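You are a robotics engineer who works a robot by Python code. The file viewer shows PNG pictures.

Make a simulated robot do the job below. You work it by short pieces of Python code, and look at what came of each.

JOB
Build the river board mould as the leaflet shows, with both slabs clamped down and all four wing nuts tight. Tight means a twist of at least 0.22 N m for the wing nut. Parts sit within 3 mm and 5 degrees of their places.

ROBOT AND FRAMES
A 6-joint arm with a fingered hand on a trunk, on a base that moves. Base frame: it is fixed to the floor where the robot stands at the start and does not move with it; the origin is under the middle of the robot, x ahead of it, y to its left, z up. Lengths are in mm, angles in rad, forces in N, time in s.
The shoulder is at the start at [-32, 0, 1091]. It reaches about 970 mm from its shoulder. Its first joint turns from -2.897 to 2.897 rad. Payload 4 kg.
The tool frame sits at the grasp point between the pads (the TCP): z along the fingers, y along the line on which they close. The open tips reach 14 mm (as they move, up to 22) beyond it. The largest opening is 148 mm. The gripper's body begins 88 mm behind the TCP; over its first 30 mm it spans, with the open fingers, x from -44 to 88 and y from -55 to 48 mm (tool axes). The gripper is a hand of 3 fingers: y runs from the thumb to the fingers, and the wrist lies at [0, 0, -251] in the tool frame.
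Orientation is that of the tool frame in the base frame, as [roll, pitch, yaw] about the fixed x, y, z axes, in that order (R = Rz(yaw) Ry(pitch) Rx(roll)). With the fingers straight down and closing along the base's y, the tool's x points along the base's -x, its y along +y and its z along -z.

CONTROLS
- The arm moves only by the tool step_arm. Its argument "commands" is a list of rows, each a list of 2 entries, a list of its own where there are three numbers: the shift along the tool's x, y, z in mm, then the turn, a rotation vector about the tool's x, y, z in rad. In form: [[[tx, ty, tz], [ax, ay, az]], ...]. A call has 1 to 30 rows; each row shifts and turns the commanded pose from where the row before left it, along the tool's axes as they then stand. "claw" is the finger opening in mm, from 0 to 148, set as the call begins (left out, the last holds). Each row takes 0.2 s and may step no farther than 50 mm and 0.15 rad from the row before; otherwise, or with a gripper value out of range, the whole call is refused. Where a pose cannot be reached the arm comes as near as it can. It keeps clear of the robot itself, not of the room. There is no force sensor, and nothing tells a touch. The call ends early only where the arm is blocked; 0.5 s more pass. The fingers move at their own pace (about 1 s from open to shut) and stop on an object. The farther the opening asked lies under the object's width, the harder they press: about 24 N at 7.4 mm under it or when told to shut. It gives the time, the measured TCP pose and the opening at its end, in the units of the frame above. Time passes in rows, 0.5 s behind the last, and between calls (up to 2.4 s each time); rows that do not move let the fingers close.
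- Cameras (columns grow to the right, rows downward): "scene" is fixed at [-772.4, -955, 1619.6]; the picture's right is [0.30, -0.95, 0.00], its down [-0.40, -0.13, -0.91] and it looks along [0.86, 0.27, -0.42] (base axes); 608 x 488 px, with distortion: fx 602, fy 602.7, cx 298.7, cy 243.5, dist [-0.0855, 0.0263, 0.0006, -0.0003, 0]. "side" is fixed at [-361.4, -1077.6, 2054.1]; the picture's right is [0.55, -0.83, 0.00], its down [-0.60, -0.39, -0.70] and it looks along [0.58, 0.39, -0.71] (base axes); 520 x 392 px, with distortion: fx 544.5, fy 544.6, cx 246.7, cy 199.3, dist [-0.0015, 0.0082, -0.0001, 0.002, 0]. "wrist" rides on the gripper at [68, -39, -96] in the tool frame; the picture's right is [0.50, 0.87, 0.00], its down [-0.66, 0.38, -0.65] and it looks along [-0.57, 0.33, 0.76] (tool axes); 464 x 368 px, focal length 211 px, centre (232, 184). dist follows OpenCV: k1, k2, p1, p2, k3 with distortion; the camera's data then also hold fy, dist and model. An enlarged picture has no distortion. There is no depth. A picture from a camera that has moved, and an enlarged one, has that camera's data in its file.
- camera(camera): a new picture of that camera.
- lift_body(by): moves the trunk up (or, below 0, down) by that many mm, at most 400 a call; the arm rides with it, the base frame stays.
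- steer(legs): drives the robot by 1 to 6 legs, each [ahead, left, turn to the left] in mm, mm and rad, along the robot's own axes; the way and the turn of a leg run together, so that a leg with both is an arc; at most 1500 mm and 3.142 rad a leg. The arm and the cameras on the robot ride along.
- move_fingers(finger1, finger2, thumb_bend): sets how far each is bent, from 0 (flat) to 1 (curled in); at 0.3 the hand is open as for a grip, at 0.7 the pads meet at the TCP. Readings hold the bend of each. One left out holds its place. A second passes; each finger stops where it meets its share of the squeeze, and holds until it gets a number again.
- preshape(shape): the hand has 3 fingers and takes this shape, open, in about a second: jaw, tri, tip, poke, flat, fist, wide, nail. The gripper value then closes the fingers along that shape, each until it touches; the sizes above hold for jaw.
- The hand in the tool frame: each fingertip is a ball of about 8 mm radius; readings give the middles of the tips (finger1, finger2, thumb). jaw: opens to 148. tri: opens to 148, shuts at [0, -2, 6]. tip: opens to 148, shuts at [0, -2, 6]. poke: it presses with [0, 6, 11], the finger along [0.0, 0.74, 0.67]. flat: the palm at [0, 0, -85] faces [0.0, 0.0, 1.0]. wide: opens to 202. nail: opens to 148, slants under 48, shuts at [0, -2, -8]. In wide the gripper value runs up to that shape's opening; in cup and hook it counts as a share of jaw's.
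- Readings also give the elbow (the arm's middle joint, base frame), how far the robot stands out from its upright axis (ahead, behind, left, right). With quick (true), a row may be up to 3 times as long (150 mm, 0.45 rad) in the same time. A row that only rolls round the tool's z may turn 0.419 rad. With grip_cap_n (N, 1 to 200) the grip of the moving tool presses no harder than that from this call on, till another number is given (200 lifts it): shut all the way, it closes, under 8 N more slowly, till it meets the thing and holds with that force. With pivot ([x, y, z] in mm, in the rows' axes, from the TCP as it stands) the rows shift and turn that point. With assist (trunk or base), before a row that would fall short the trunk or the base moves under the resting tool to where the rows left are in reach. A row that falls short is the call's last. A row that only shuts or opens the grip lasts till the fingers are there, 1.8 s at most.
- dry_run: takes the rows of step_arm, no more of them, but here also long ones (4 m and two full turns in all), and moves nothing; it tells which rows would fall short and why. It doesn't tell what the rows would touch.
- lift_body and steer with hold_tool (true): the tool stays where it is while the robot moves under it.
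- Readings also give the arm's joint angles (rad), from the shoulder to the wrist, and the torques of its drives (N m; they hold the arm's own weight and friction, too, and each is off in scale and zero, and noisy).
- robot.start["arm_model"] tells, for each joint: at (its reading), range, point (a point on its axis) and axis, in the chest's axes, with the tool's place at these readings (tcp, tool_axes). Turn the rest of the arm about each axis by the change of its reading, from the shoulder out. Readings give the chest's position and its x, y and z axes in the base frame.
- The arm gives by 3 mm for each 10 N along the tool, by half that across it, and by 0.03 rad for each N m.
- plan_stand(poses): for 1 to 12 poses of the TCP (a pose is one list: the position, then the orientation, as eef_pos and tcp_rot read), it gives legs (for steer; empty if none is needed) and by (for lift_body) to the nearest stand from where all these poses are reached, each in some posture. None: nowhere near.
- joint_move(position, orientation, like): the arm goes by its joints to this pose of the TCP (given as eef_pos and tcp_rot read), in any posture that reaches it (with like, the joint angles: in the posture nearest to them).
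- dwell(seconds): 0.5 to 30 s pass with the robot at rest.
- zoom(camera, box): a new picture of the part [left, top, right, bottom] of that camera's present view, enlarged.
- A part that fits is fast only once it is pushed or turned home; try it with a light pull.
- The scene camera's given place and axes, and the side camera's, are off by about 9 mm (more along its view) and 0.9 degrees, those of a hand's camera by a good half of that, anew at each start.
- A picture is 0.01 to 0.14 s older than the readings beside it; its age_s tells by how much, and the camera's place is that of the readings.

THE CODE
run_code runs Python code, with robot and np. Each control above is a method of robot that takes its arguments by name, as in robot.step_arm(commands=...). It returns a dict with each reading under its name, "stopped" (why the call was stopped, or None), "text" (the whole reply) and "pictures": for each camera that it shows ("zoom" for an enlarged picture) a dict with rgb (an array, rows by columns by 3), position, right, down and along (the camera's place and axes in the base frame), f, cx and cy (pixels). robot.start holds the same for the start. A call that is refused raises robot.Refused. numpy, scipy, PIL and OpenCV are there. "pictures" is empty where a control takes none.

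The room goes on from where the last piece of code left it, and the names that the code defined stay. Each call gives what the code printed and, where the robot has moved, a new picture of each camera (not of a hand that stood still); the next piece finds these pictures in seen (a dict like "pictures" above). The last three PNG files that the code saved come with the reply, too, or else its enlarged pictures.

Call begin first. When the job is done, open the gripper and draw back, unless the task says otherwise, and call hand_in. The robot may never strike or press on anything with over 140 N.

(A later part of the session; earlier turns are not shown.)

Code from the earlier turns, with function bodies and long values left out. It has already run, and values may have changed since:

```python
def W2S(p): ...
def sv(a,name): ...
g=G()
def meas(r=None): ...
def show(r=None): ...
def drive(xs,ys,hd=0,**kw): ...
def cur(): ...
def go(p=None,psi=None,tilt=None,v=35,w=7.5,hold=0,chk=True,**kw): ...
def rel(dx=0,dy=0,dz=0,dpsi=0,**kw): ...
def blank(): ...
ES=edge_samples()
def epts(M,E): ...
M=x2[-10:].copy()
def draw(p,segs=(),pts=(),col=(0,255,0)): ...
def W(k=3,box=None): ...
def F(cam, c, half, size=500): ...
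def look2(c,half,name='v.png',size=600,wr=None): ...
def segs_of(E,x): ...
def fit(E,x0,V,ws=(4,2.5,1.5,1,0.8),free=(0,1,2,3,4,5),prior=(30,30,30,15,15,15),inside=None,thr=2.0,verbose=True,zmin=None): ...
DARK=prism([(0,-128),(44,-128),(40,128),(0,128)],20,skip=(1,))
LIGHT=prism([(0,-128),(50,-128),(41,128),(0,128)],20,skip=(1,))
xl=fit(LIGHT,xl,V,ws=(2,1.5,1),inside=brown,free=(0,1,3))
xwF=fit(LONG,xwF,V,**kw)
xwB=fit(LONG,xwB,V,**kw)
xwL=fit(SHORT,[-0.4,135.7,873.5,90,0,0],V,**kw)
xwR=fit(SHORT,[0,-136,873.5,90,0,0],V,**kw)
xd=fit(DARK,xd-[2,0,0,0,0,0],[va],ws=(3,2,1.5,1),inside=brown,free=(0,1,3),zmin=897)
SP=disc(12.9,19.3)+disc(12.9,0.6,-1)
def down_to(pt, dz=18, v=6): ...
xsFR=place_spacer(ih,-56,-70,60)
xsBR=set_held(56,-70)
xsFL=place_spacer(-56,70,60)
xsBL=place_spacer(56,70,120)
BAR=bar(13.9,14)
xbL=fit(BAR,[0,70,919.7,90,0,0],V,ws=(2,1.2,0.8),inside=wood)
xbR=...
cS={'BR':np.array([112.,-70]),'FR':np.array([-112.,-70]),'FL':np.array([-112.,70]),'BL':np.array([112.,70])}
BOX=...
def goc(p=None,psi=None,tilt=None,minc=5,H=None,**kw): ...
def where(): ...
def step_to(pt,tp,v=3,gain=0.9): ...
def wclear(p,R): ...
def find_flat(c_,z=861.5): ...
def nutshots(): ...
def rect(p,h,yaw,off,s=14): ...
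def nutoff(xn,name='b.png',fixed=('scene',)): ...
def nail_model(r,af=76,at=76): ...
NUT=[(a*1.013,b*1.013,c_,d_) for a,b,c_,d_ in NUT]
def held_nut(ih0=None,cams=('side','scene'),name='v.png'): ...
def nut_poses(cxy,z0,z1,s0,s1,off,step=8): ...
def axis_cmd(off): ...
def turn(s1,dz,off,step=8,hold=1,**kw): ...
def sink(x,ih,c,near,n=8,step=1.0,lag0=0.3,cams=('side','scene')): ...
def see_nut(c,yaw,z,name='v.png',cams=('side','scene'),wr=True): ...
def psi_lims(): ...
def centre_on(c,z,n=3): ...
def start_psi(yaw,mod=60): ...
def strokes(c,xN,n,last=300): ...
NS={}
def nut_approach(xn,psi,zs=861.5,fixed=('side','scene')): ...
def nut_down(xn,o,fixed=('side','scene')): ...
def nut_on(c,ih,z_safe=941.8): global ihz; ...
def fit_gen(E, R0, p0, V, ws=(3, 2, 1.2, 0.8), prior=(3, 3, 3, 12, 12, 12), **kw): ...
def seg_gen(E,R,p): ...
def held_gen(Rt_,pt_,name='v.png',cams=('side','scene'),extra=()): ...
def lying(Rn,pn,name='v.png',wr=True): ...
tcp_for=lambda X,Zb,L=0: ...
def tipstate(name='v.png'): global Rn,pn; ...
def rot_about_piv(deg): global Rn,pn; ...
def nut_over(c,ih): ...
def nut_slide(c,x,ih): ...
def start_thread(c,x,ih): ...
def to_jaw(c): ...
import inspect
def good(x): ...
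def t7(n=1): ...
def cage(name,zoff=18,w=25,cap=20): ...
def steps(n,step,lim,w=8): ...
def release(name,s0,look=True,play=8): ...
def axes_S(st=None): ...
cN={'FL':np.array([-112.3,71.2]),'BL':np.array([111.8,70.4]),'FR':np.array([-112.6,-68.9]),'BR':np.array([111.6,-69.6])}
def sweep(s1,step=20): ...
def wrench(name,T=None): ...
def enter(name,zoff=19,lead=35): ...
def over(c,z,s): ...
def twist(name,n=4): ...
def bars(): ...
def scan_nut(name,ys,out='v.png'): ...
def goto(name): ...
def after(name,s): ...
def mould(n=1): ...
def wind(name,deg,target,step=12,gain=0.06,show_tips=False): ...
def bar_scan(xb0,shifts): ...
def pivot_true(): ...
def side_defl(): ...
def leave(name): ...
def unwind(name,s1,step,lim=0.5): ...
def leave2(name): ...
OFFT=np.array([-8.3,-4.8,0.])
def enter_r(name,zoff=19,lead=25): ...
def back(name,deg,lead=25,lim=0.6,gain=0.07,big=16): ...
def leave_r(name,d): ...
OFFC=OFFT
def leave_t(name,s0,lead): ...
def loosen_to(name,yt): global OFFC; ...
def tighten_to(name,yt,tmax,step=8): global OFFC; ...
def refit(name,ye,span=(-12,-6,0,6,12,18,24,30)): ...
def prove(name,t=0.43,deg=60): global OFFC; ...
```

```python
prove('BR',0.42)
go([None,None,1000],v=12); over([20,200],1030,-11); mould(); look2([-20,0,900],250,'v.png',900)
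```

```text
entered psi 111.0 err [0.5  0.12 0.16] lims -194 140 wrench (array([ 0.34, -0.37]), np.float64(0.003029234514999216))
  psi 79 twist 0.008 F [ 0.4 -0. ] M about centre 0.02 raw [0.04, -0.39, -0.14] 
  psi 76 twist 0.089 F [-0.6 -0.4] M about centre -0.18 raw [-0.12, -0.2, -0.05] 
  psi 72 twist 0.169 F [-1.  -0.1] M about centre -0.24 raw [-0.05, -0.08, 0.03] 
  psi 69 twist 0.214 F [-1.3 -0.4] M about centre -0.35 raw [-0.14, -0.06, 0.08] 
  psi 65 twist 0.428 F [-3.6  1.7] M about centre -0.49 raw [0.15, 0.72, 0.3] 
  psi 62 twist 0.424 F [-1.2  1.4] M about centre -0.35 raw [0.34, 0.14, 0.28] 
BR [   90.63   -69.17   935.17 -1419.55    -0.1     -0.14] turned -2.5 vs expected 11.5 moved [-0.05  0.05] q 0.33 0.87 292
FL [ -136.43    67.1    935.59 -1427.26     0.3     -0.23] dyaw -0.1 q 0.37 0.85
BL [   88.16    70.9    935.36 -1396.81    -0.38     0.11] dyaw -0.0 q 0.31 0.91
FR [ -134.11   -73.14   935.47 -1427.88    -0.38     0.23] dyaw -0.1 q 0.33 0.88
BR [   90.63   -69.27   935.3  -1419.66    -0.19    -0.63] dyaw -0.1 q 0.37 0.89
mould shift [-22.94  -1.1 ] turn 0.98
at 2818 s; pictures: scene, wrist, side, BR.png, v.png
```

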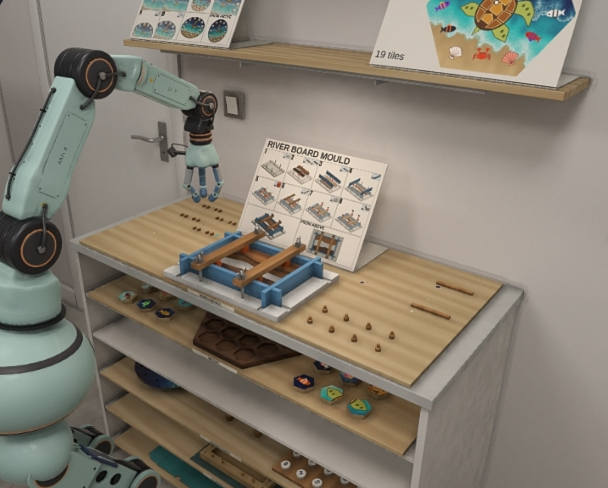

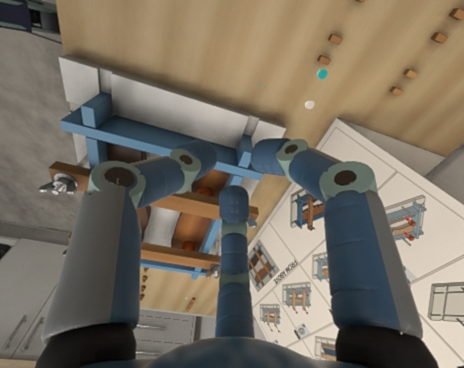

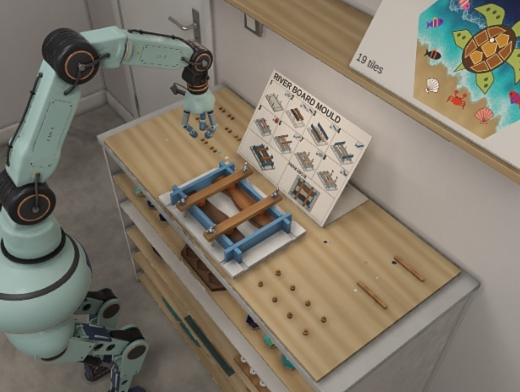

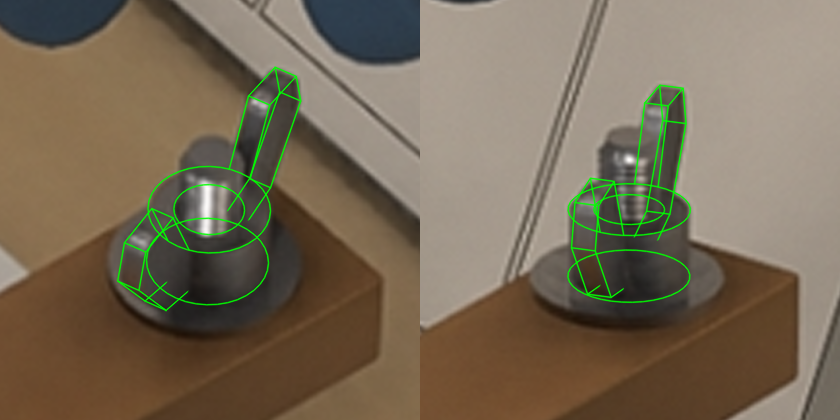

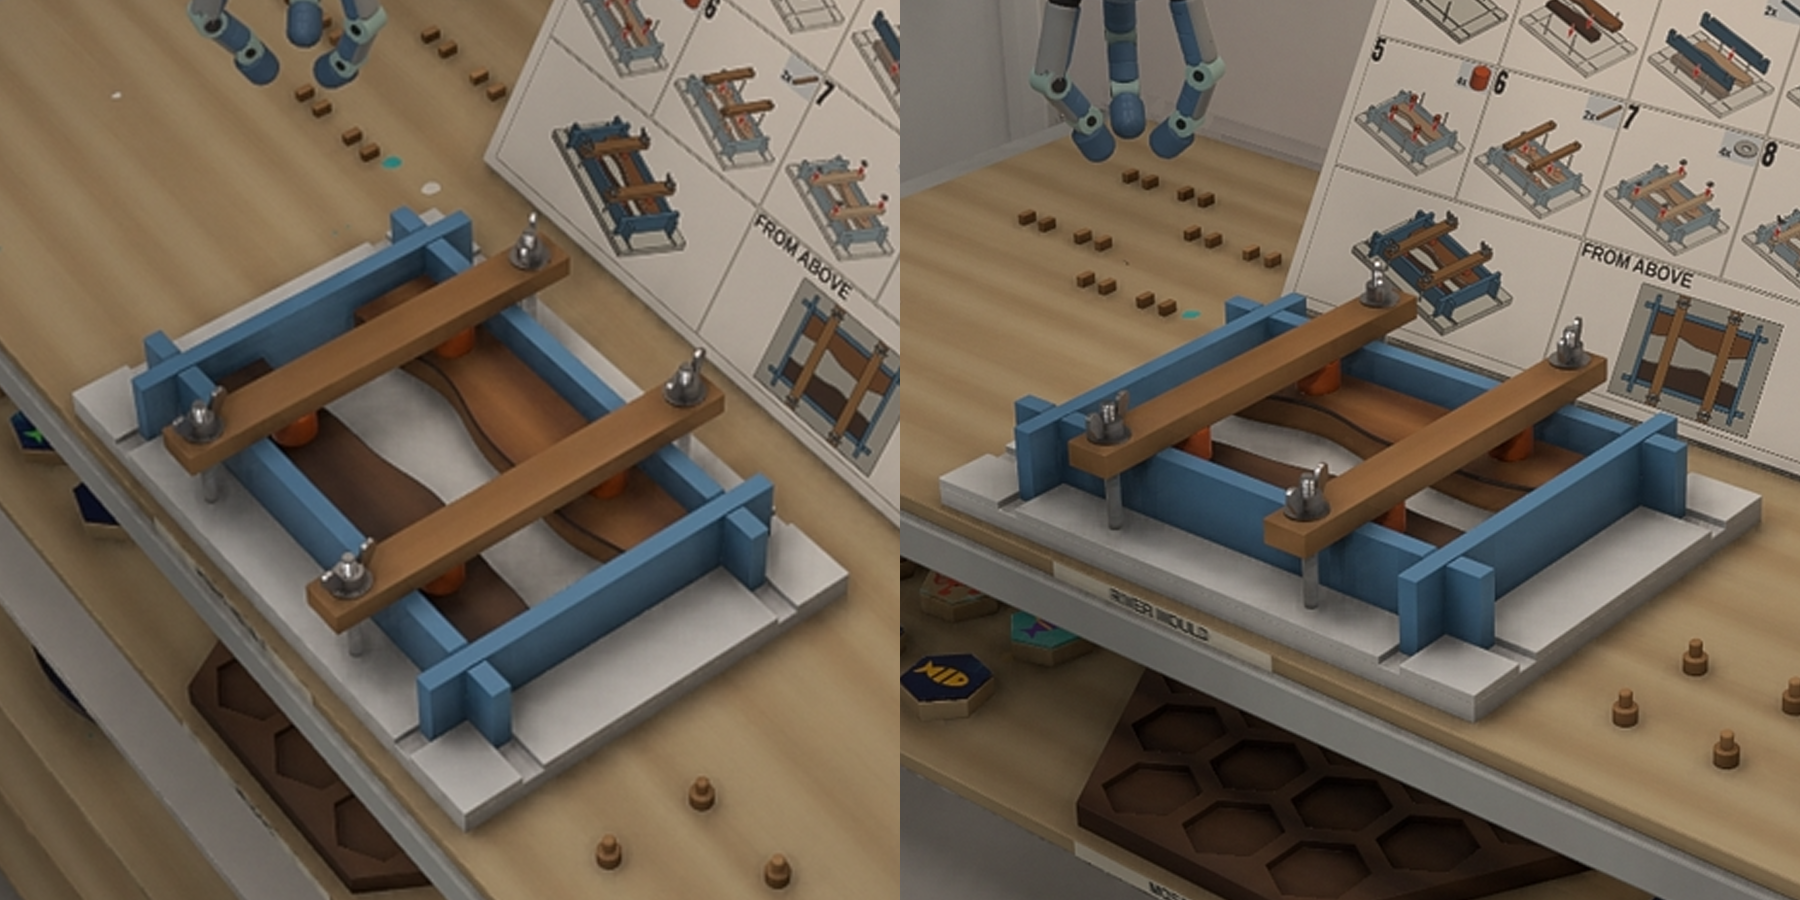

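```python
print(M if np.size(M)<40 else np.shape(M)); P_,n_=epts(M,ES); Ps=np.array([W2S(p) for p in P_]); print(Ps.min(0),Ps.max(0))
print(BOX if not isinstance(BOX,dict) else {k:v for k,v in BOX.items()})
print(np.array([e[:2] for e in BAR],dtype=object)[:4])
print(xsFR,xsBR,xsFL,xsBL,xd,xl)
```

```text
[  0.     0.     0.   878.47  79.37  92.75 130.19 129.46 142.85 190.25]
[-130.19 -190.25  878.47] [130.19 190.25 878.47]
{'board': ([-160, -600, 800], [380, 600, 861.5]), 'plate': ([-130, -190, 861], [130, 190, 878.5]), 'longB': ([80, -165, 878], [92, 165, 918.5]), 'longF': ([-92, -165, 878], [-80, 165, 918.5]), 'shortL': ([-115, 130, 878], [115.2, 142, 918.5]), 'shortR': ([-115, -142, 878], [115.2, -130, 918.5]), 'barL': ([-130, 56, 919.8], [130.8, 84.2, 933.8]), 'barR': ([-131, -85, 919.8], [130, -56, 933.8]), 'studBL': ([108, 66, 878], [116, 74, 954.6]), 'studBR': ([108, -74, 878], [116, -66, 954.6]), 'slab': ([-80, -130, 878], [80, 130, 899]), 'peg0': ([-107, -255, 860], [-95, -243, 879]), 'peg1': ([-107, -315, 860], [-95, -303, 879]), 'peg2': ([-107, -375, 860], [-95, -363, 879]), 'peg3': ([-47, -255, 860], [-35, -243, 879]), 'peg4': ([-47, -315, 860], [-35, -303, 879]), 'peg5': ([-47, -375, 860], [-35, -363, 879]), 'rail1': ([104, -500, 860], [114, -400, 869.5]), 'rail2': ([245, -500, 860], [255, -400, 869.5]), 'blk0': ([102.5, 267, 860], [115.5, 273, 869]), 'blk1': ([102.5, 287, 860], [115.5, 293, 869]), 'blk2': ([102.5, 322, 860], [115.5, 328, 869]), 'blk3': ([102.5, 342, 860], [115.5, 348, 869]), 'blk4': ([204.5, 267, 860], [217.5, 273, 869]), 'blk5': ([204.5, 287, 860], [217.5, 293, 869]), 'blk6': ([204.5, 322, 860], [217.5, 328, 869]), 'blk7': ([204.5, 342, 860], [217.5, 348, 869]), 'blk8': ([153.5, 397.5, 860], [166.5, 403.5, 869.5]), 'blk9': ([153.5, 432.5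, 860], [166.5, 438.5, 869]), 'blk10': ([153.5, 452.5, 860], [166.5, 458.5, 869]), 'blk11': ([255.5, 397.5, 860], [268.5, 403.5, 869]), 'blk12': ([255.5, 432.5, 860], [268.5, 438.5, 869]), 'blk13': ([255.5, 452.5, 860], [268.5, 458.5, 869]), 'blkN': ([153.5, 377.5, 860], [166.5, 383.5, 869.5])}
[[[-13.9 -130.0 14.0]
  [13.9 -130.0 14.0]]

 [[-13.9 -130.0 0.0]
  [13.9 -130.0 0.0]]

 [[-13.9 -130.0 0.0]
  [-13.9 -130.0 14.0]]

 [[13.9 -130.0 14.0]
  [13.9 130.0 14.0]]]
[-55.81 -70.01 899.28   0.     0.     0.  ] [ 56.14 -69.47 899.14   0.     0.     0.  ] [-55.91  68.71 899.34   0.     0.     0.  ] [ 55.26  69.32 899.35   0.     0.     0.  ] [-80.42  -1.23 878.5    0.02   0.     0.  ] [  78.12   -0.75  878.5  -180.09    0.      0.  ]
at 2818 s; pictures: none, as the robot has not moved
```

```python
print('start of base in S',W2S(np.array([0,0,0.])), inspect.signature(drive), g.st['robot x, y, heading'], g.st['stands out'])
go([-60,200,1040],0,v=25)
drive(-590,150,0); show()
```

```text
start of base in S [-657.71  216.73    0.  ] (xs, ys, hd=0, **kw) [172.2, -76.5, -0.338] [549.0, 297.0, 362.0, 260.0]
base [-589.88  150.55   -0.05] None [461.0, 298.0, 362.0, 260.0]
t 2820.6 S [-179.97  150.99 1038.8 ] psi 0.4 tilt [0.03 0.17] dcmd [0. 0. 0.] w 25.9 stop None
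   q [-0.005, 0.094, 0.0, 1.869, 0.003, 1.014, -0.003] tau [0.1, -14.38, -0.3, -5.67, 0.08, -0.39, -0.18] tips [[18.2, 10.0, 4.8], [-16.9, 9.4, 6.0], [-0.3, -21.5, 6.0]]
at 2821 s; pictures: scene, wrist, side
```

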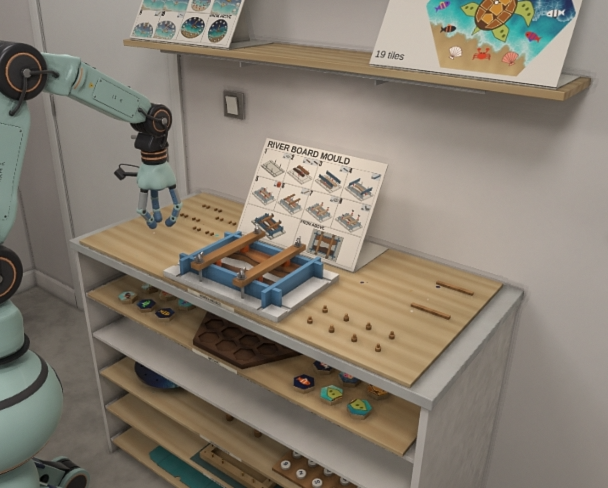

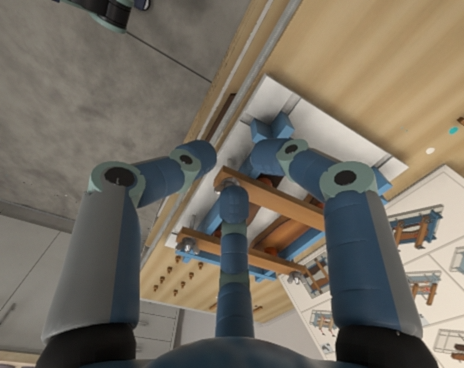

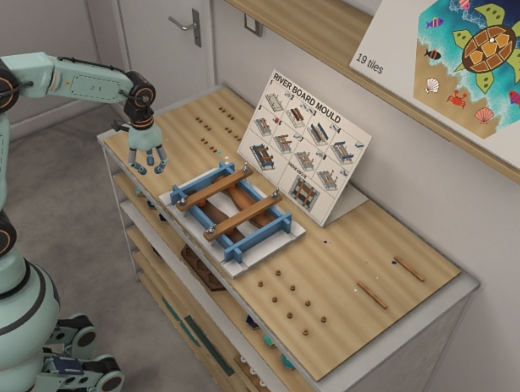

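```python
go([-226,0,1000],0,(15,0),v=20,w=4,claw=148,hold=3); go([None,None,930],v=12); down_to([-226,0,890],dz=12,v=5)
def tips_S():
    pm,Rm=meas(); return np.array([W2S(pm+Rm@np.array(t)) for t in g.st['fingertips']])
print(tips_S()); show()
def ball(c,r=8):
    a=np.linspace(0,2*np.pi,25); out=[]
    for u,v in(([1,0,0],[0,1,0]),([1,0,0],[0,0,1]),([0,1,0],[0,0,1])):
        P=c+r*(np.outer(np.cos(a),u)+np.outer(np.sin(a),v)); out+=[(P[i],P[i+1]) for i in range(24)]
    return out
look2([-170,0,900],130,'v.png',800)
```

```text
down [-225.93    0.13  889.87] err [ 0.07  0.13 -0.13]
[[-185.15   71.16  894.29]
 [-185.37  -71.94  894.32]
 [-304.17   -1.33  862.24]]
t 2827.1 S [-226.58   -0.42  889.1 ] psi -0.3 tilt [14.87 -0.2 ] dcmd [ 0.23  0.04 -1.33] w 147.4 stop None
   q [0.431, 0.227, 0.0, 2.288, 0.641, 0.288, -1.014] tau [1.03, -14.74, -0.33, -3.28, 0.11, -0.5, -0.14] tips [[71.8, 41.0, 5.5], [-71.3, 41.5, 5.9], [-1.3, -81.9, 5.8]]
at 2827 s; pictures: scene, wrist, side, v.png
```

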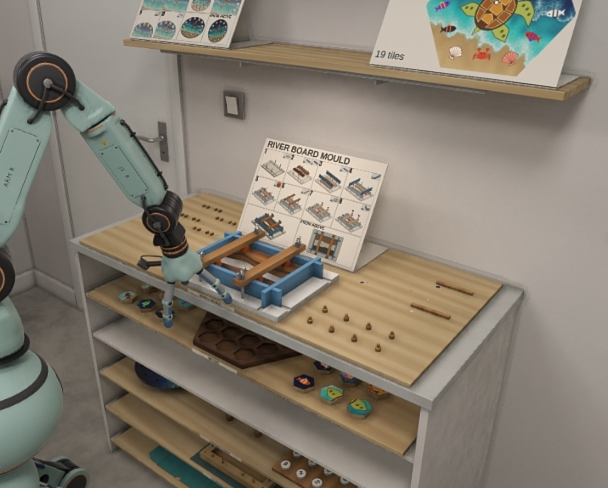

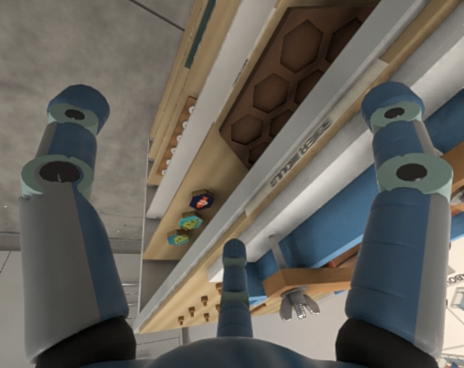

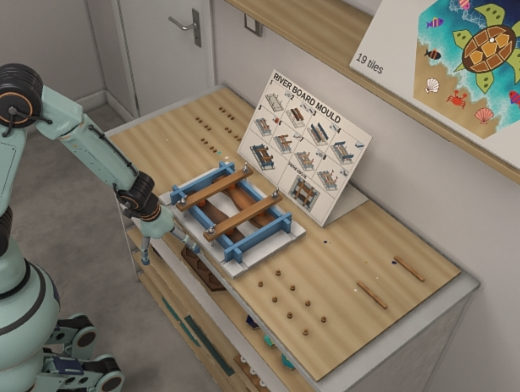

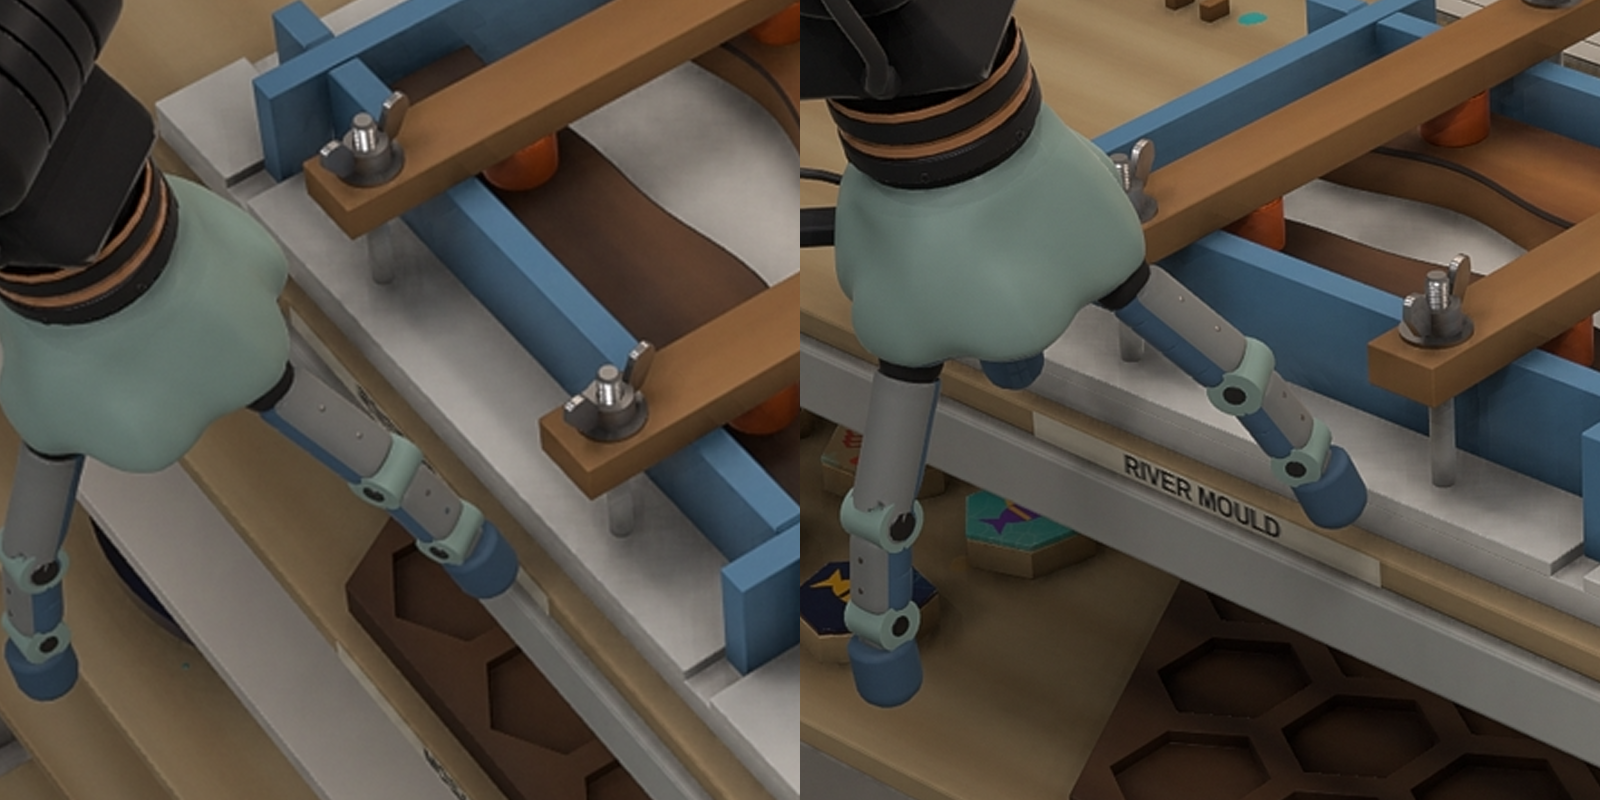

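```python
rel(dx=8,v=4); rel(dz=-20.5,v=4,hold=1); print(tips_S()[:2],g.st['joint torques'])
for k in range(7):
    rel(dx=4,v=1.0,hold=0); print(tips_S()[:2].round(1).tolist(),g.st['joint torques'],g.st['fingertips'][:2])
look2([-150,0,900],130,'v.png',800)
```

```text
[[-176.23   71.15  875.49]
 [-176.45  -71.95  875.52]] [0.6, -15.16, -0.3, -3.08, 0.1, -0.47, -0.16]
[[-172.8, 72.3, 875.1], [-173.0, -70.8, 875.1]] [0.57, -14.74, -0.34, -3.58, -0.02, -0.37, -0.1] [[71.8, 41.0, 5.5], [-71.3, 41.5, 5.9]]
[[-168.0, 71.9, 875.3], [-168.2, -71.2, 875.3]] [0.76, -15.77, -0.42, -3.22, 0.06, -0.5, -0.11] [[71.8, 41.0, 5.5], [-71.3, 41.5, 5.9]]
[[-163.2, 72.2, 873.1], [-163.4, -71.0, 873.8]] [0.8, -16.11, -0.38, -3.64, 0.2, -0.51, -0.12] [[71.9, 40.8, 6.2], [-71.3, 41.5, 5.9]]
[[-164.8, 69.8, 873.1], [-160.9, -71.8, 875.2]] [0.11, -16.32, -0.35, -5.46, 0.35, -0.87, 0.07] [[70.3, 37.9, 6.5], [-71.3, 41.5, 5.9]]
[[-160.3, 72.9, 873.4], [-158.1, -68.8, 873.9]] [-0.81, -18.24, -0.3, -7.5, 0.76, -1.67, 0.21] [[71.0, 39.0, 6.4], [-70.7, 40.0, 6.8]]
[[-154.5, 73.1, 871.2], [-154.2, -69.0, 872.3]] [-0.03, -17.99, -0.27, -8.5, 0.74, -1.87, 0.19] [[71.5, 41.2, 6.6], [-70.6, 40.9, 6.2]]
[[-150.8, 71.4, 872.6], [-149.5, -71.5, 872.8]] [0.38, -18.04, -0.31, -8.25, 0.83, -1.89, 0.14] [[71.5, 41.2, 6.6], [-71.4, 41.4, 6.8]]
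at 2838 s; pictures: scene, wrist, side, v.png
```

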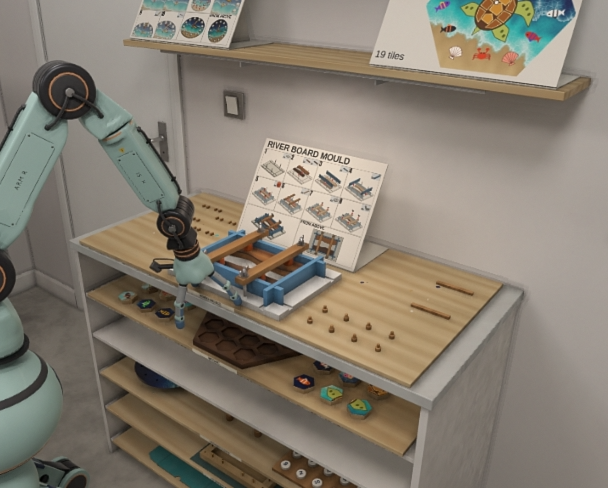

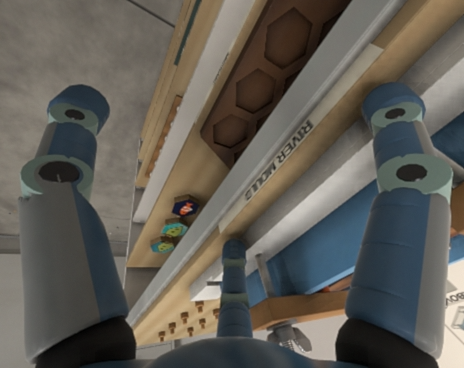

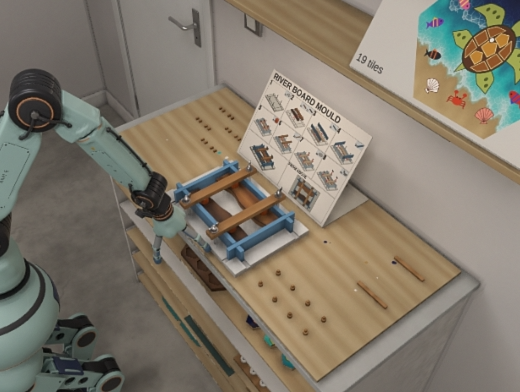

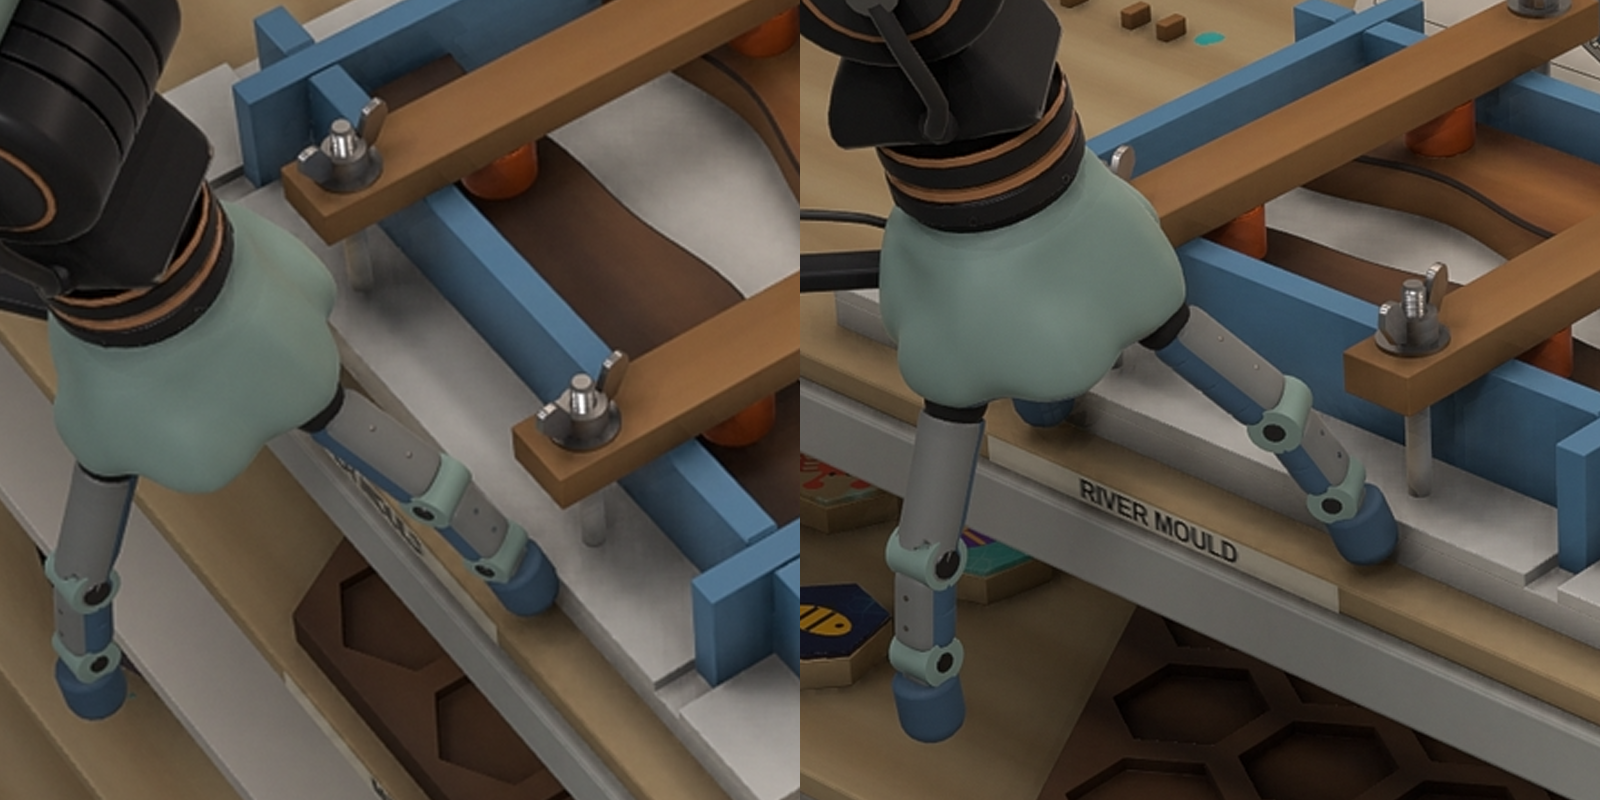

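```python
def bars_now(dx):
    sh=[(dx+a,b,c_) for a in(-4,0,4) for b in(-2,1) for c_ in(0,1)]
    bL,_=bar_scan(xbL,sh); bR,_=bar_scan(xbR,sh); return (bL-xbL+bR-xbR)[[0,1,3]]/2
e=bars_now(-11); print(e)
rel(dx=-e[0]-2.5,v=1.0,hold=1); e=bars_now(-2.5); print(e,tips_S()[:2])
```

```text
[-10.24  68.91 919.42  89.76   0.01  -0.37] change [-10.9   -1.29  -0.3   -0.47   0.01  -0.05] (0.16111864893157907, 0.9296875)
[-12.49 -71.81 919.45  89.8    0.     0.21] change [-11.37  -0.98  -0.54  -0.41  -0.04  -0.07] (0.17943385024980762, 0.9046321525885559)
[-11.13  -1.13  -0.44]
[ -2.51  67.82 919.34  89.85  -0.02  -0.38] change [-3.17 -2.38 -0.39 -0.38 -0.03 -0.06] (0.16079924943899554, 0.917981072555205)
[ -4.63 -73.04 919.52  89.94   0.02   0.17] change [-3.51 -2.2  -0.47 -0.26 -0.02 -0.11] (0.1803036843965516, 0.9043715846994536)
[-3.34 -2.29 -0.32] [[-141.28   71.62  874.24]
 [-143.02  -71.37  875.46]]
at 2841 s; pictures: scene, wrist, side, 6266_zoom.png, 6267_zoom.png, 6268_zoom.png
```

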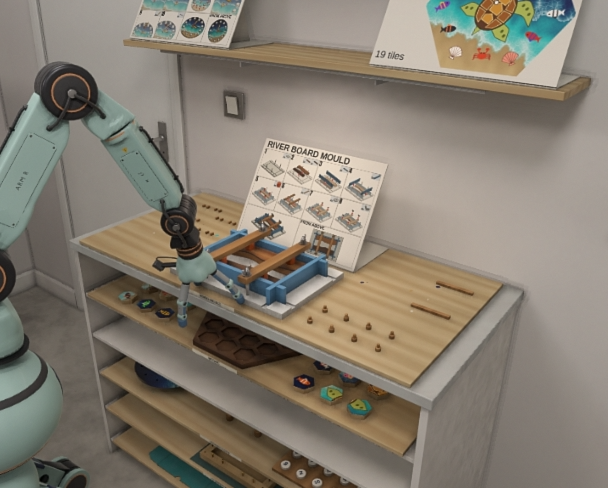

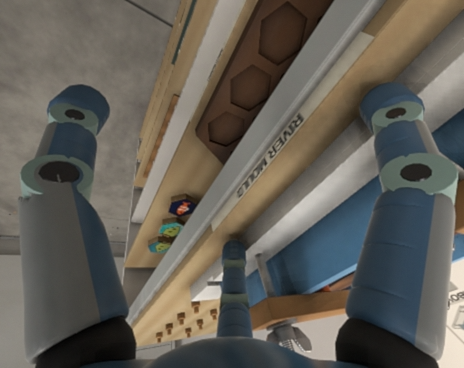

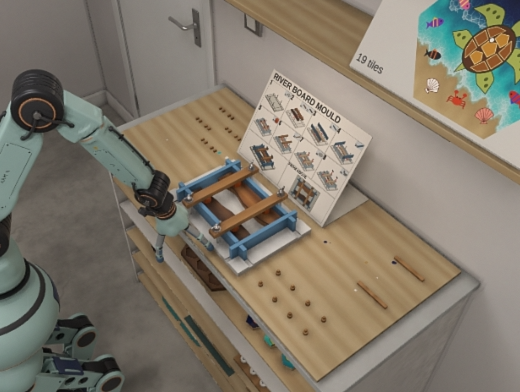

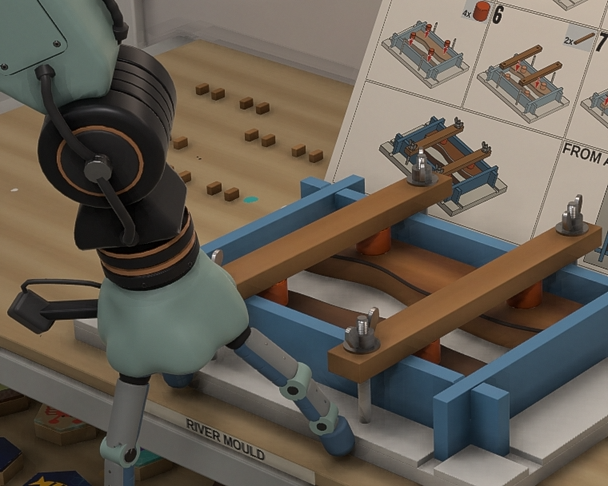

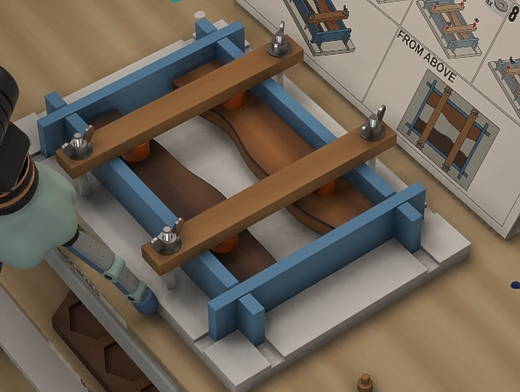

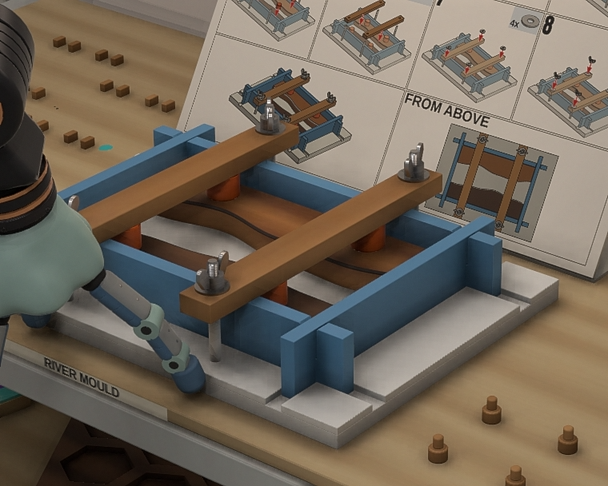

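```python
rel(dx=3.2,dy=2.4,v=0.6,hold=1); e=bars_now(0); print(e)
rel(dx=-25,v=4); rel(dx=-10,dz=110,v=12,hold=1)
for nm in cN: cN[nm]=cS[nm]+e[:2]*1.0; NS[nm][3]-=1.2
go([-215,120,1060],v=20,hold=1); mould(); blank()
```

```text
[  1.73  68.23 919.39  89.73   0.03  -0.35] change [ 1.07 -1.96 -0.33 -0.5   0.03 -0.03] (0.16808307593309044, 0.9319620253164557)
[ -0.81 -72.61 919.53  89.73   0.01   0.25] change [ 0.32 -1.78 -0.46 -0.48 -0.03 -0.04] (0.1783986576189041, 0.9246575342465754)
[ 0.69 -1.87 -0.49]
FL [ -111.32    68.49   935.49 -1428.36     0.1     -0.18] dyaw 0.1 q 0.33 0.87
BL [  113.15    67.75   935.49 -1397.74     0.11     0.16] dyaw 0.3 q 0.36 0.89
FR [ -111.74   -71.53   935.44 -1429.      -0.17    -0.25] dyaw 0.1 q 0.31 0.91
BR [  112.91   -72.36   935.22 -1420.66    -0.35    -0.6 ] dyaw 0.2 q 0.27 0.90
mould shift [ 0.75 -1.91] turn -0.18
at 2849 s; pictures: scene, wrist, side
```

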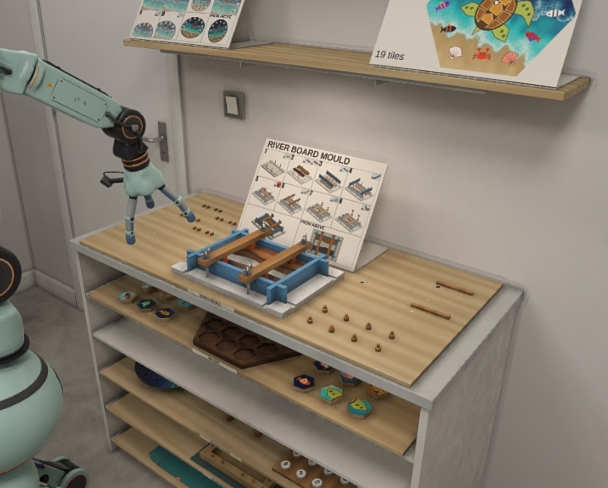

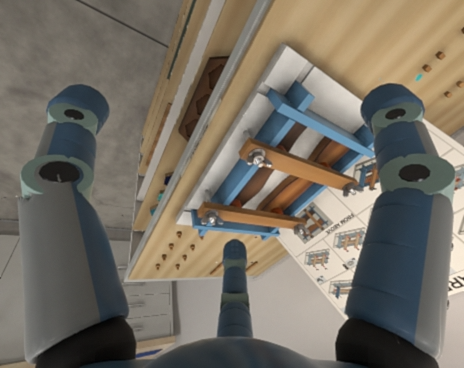

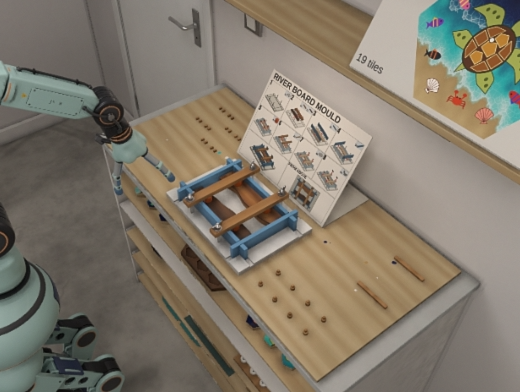

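```python
go([-215,120,1060],0,(0,0),v=20,w=4); drive(-500,-72,0)
go([0,-290,1030],-90,(0,-12),v=25,w=6,hold=1); print(tips_S())
go([None,None,950],v=12); down_to([0,-292,920],dz=12,v=5); print(tips_S()); look2([0,-250,900],130,'v.png',800)
```

```text
base [-497.25  -78.55   -0.05] None [433.0, 298.0, 363.0, 260.0]
[[  71.59 -331.69 1033.03]
 [ -69.81 -331.29 1032.67]
 [  -0.29 -210.35 1007.57]]
down [  -1.21 -292.8   918.79] err [-1.21 -0.8  -1.21]
[[  68.41 -335.58  921.23]
 [ -72.99 -335.18  920.87]
 [  -3.47 -214.24  895.77]]
at 2860 s; pictures: scene, wrist, side, v.png
```

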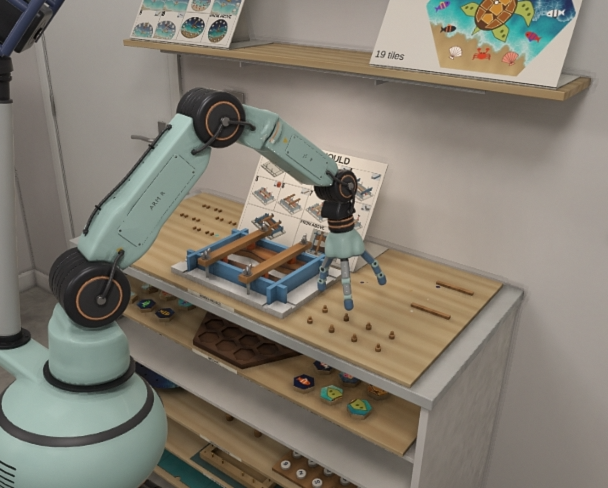

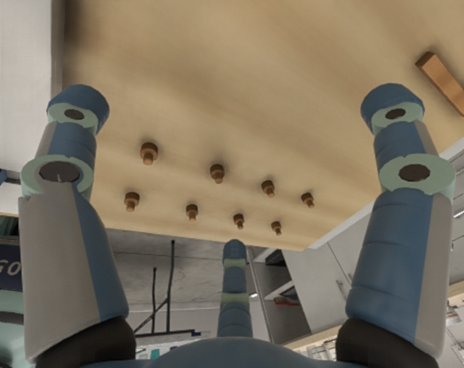

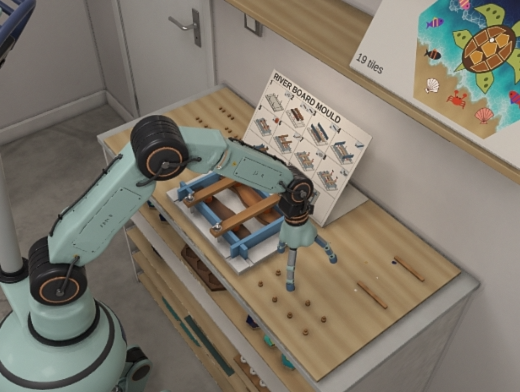

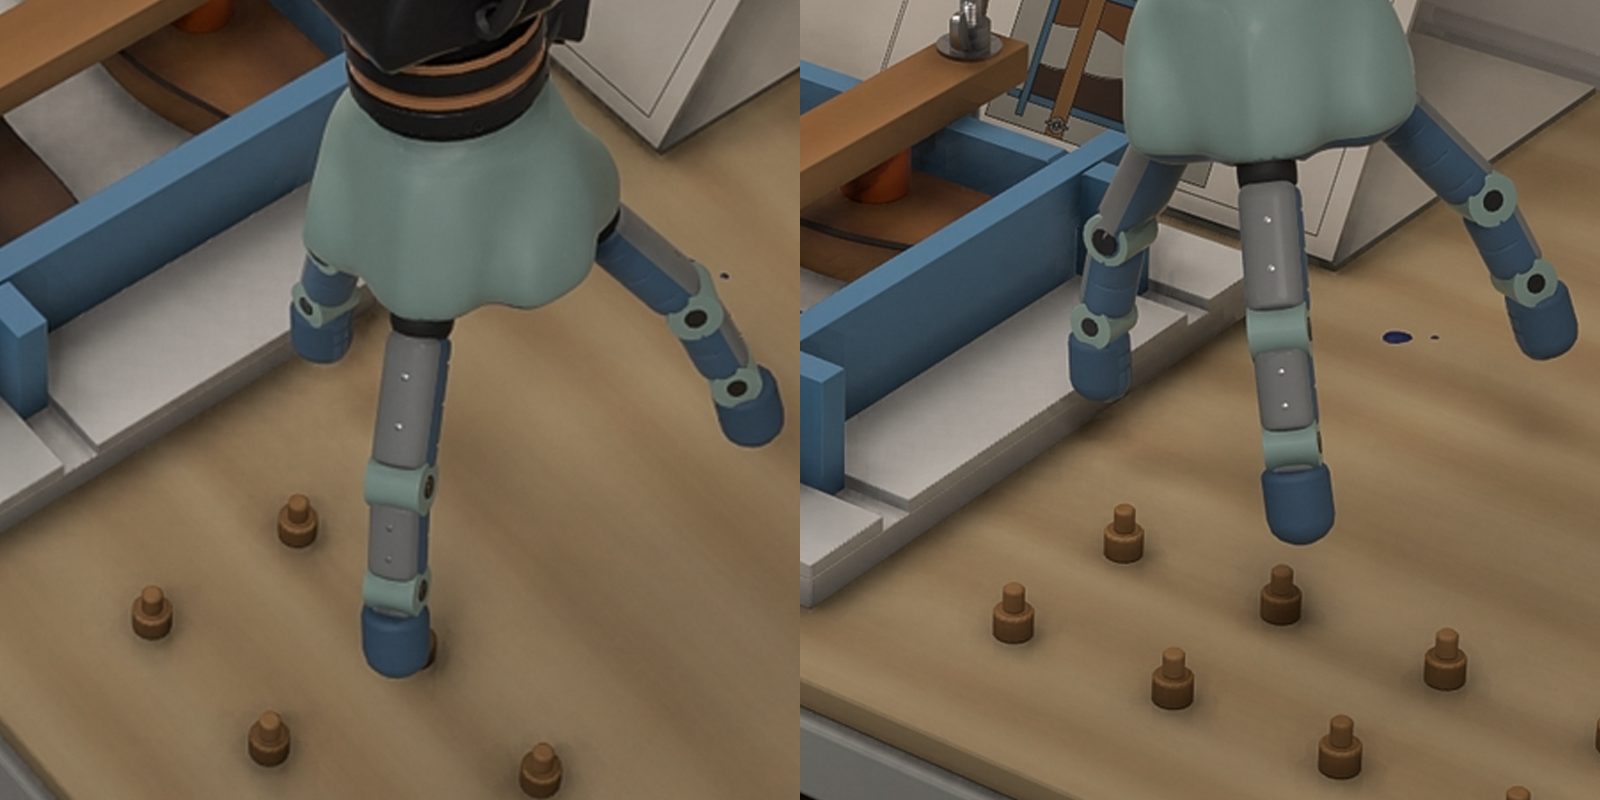

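```python
rel(dx=7,dy=4,v=4); rel(dz=-21.5,v=4,hold=1); print(tips_S()[2],g.st['joint torques'])
def quick():
    o=[]
    for nm in('FL','FR'):
        V=[F(k,[*cN[nm],944],26,420) for k in('side','scene')]
        xx=fit(NUT,NS[nm],V,ws=(2,1.2,0.8,0.6),prior=(2,2,0.15,1,0.5,0.5),verbose=False); NS[nm][:2]=xx[:2]; cN[nm]=xx[:2].copy(); o.append(xx[:2]-cS[nm])
    return np.array(o)
print(quick().tolist())
rel(dy=5,v=1.5,hold=0)
for k in range(12):
    rel(dy=1.0,v=0.6,hold=0); o=quick(); print(tips_S()[2],o.round(2).tolist(),g.st['joint torques'][3:])
    if o[:,1].mean()>-0.45: break
rel(dy=-12,v=3); rel(dz=70,v=10); go([None,None,1040],v=15,hold=1); blank()
```

```text
[   3.69 -211.69  875.57] [0.99, -21.46, -0.35, -5.13, -0.13, -0.47, -0.1]
[[0.7198935805942313, -1.4778333230219403], [0.3137359744555681, -1.5954436049542409]]
[   2.99 -203.61  876.77] [[0.74, -1.45], [0.29, -1.6]] [-5.6, -0.18, -0.3, -0.09]
[   3.02 -203.7   876.67] [[0.73, -1.46], [0.31, -1.58]] [-5.23, -0.12, -0.37, -0.13]
[   3.54 -202.46  874.77] [[0.71, -1.44], [0.33, -1.57]] [-5.21, -0.11, -0.37, -0.13]
[   3.25 -202.24  875.47] [[0.69, -1.48], [0.31, -1.59]] [-5.21, -0.11, -0.35, -0.11]
[   3.21 -200.34  876.27] [[0.83, -1.31], [0.42, -1.48]] [-5.16, -0.04, -0.34, -0.16]
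[   5.24 -199.81  875.3 ] [[0.82, -1.34], [0.36, -1.51]] [-4.81, 0.11, -0.31, -0.1]
[   5.36 -200.43  874.63] [[0.83, -1.29], [0.36, -1.52]] [-4.88, 0.48, -0.32, -0.15]
[   5.91 -200.08  874.13] [[0.86, -1.26], [0.34, -1.56]] [-4.8, 0.75, -0.13, -0.16]
[   5.39 -199.4   874.37] [[0.81, -1.29], [0.36, -1.49]] [-4.14, 1.06, -0.03, -0.13]
[   6.14 -200.85  874.46] [[0.8, -1.3], [0.36, -1.47]] [-3.74, 1.41, 0.03, -0.13]
[   6.12 -196.93  874.5 ] [[0.74, 0.39], [0.22, 0.2]] [-3.51, 1.56, -0.06, -0.11]
at 2876 s; pictures: scene, wrist, side
```

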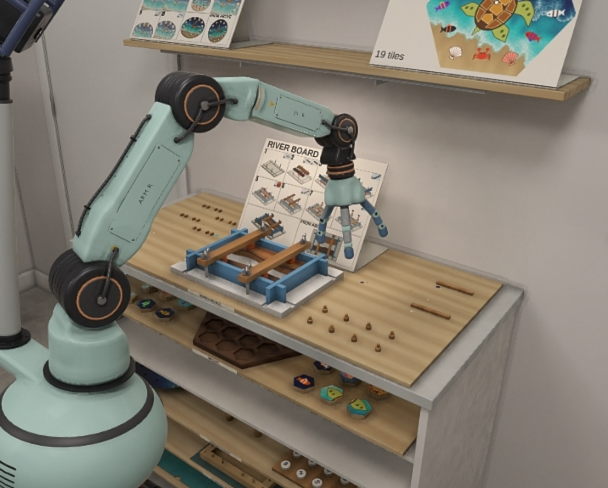

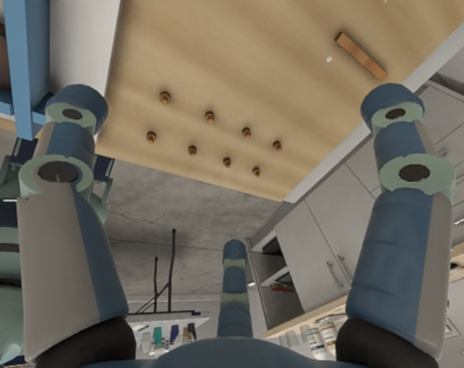

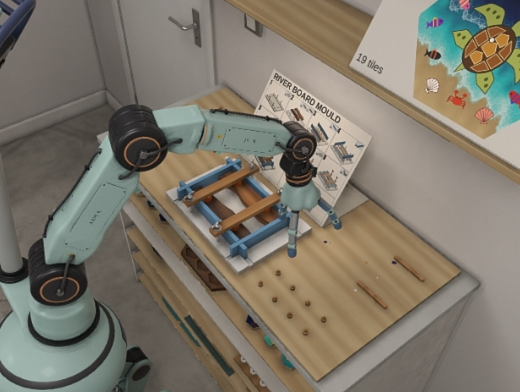

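```python
go([-90,-200,1060],-30,(0,0),v=25,w=6); go([-110,0,1060],-11,v=25,hold=1)
wimg=W(2)['rgb']; print(wimg.shape); sv(wimg,'w.png')
go([-150,60,1080],0,v=25); drive(-640,200,0)
for nm in('BL','BR'): cN[nm]=cN[nm]+[0,1.8]
t_,a_=mould()
def chk(nm,E,x0,c,half,free=(0,1,2,3,4,5),prior=(1.5,1.5,1,1,1,1),size=900):
    V=[F(k,c,half,size) for k in('side','scene')]; x1_=np.array(x0,float).copy(); x1_[:2]+=t_
    xx=fit(E,x1_,V,ws=(2,1.2,0.8),free=free,prior=prior,verbose=False); print(nm,xx,'change (less mould shift)',(xx-x1_).round(2),'q %.2f %.2f'%g.q); return [draw(p,segs_of(E,xx)) for p in V]
chk('barL',BAR,xbL,[0,70,926],150); chk('barR',BAR,xbR,[0,-70,926],150)
ims=[chk(n,SP,x,x[:3]+[0,0,10],25,free=(0,1),size=400) for n,x in(('spFL',xsFL),('spBL',xsBL),('spFR',xsFR),('spBR',xsBR))]
sv(np.vstack([np.hstack([i[k] for i in ims]) for k in(0,1)]),'a.png')
i1=chk('dark',DARK,xd,[0,0,890],170,free=(0,1,3)); i2=chk('light',LIGHT,xl,[0,0,890],170,free=(0,1,3)); sv(np.hstack([i1[0],i2[0]]),'b.png')
print(xwB,xwF,xwL,xwR)
```

```text
(736, 928, 3)
base [-640.78  208.22   -0.34] None [407.0, 298.0, 363.0, 260.0]
FL [ -111.34    70.69   935.49 -1428.23    -0.07    -0.17] dyaw 0.1 q 0.31 0.88
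BL [  112.95    69.95   935.38 -1397.78    -0.08     0.33] dyaw -0.0 q 0.31 0.89
FR [ -111.92   -69.41   935.41 -1429.11     0.02     0.06] dyaw -0.1 q 0.36 0.89
BR [  112.93   -70.03   935.07 -1420.64    -0.27    -0.66] dyaw 0.0 q 0.31 0.89
mould shift [0.66 0.3 ] turn -0.16
barL [  1.62  70.35 919.33  89.69  -0.02  -0.35] change (less mould shift) [ 0.3  -0.15 -0.39 -0.54 -0.02 -0.03] q 0.19 0.93
barR [ -0.9  -70.48 919.48  89.72   0.02   0.18] change (less mould shift) [-0.44  0.05 -0.51 -0.48 -0.02 -0.1 ] q 0.17 0.93
spFL [-55.24  68.67 899.34   0.     0.     0.  ] change (less mould shift) [ 0.01 -0.34  0.    0.    0.    0.  ] q 0.29 0.81
spBL [ 56.17  69.25 899.35   0.     0.     0.  ] change (less mould shift) [ 0.25 -0.37  0.    0.    0.    0.  ] q 0.66 0.77
spFR [-55.58 -69.86 899.28   0.     0.     0.  ] change (less mould shift) [-0.43 -0.16  0.    0.    0.    0.  ] q 0.54 0.83
spBR [ 56.76 -69.97 899.14   0.     0.     0.  ] change (less mould shift) [-0.03 -0.81  0.    0.    0.    0.  ] q 0.54 0.79
dark [-80.86  -1.57 878.5    0.25   0.     0.  ] change (less mould shift) [-1.1  -0.64  0.    0.23  0.    0.  ] q 1.04 0.47
light [  78.65   -0.6   878.5  -180.27    0.      0.  ] change (less mould shift) [-0.13 -0.14  0.   -0.18  0.    0.  ] q 0.28 0.85
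[ 85.54  -0.2  873.31  -0.02   0.04   0.49] [-85.53   0.23 873.7   -0.05  -0.02  -1.25] [ -0.76 135.03 873.61  89.97   0.03   0.98] [  -0.41 -137.39  873.61   89.97    0.04    1.24]
at 2885 s; pictures: scene, wrist, side, w.png, a.png, b.png
```

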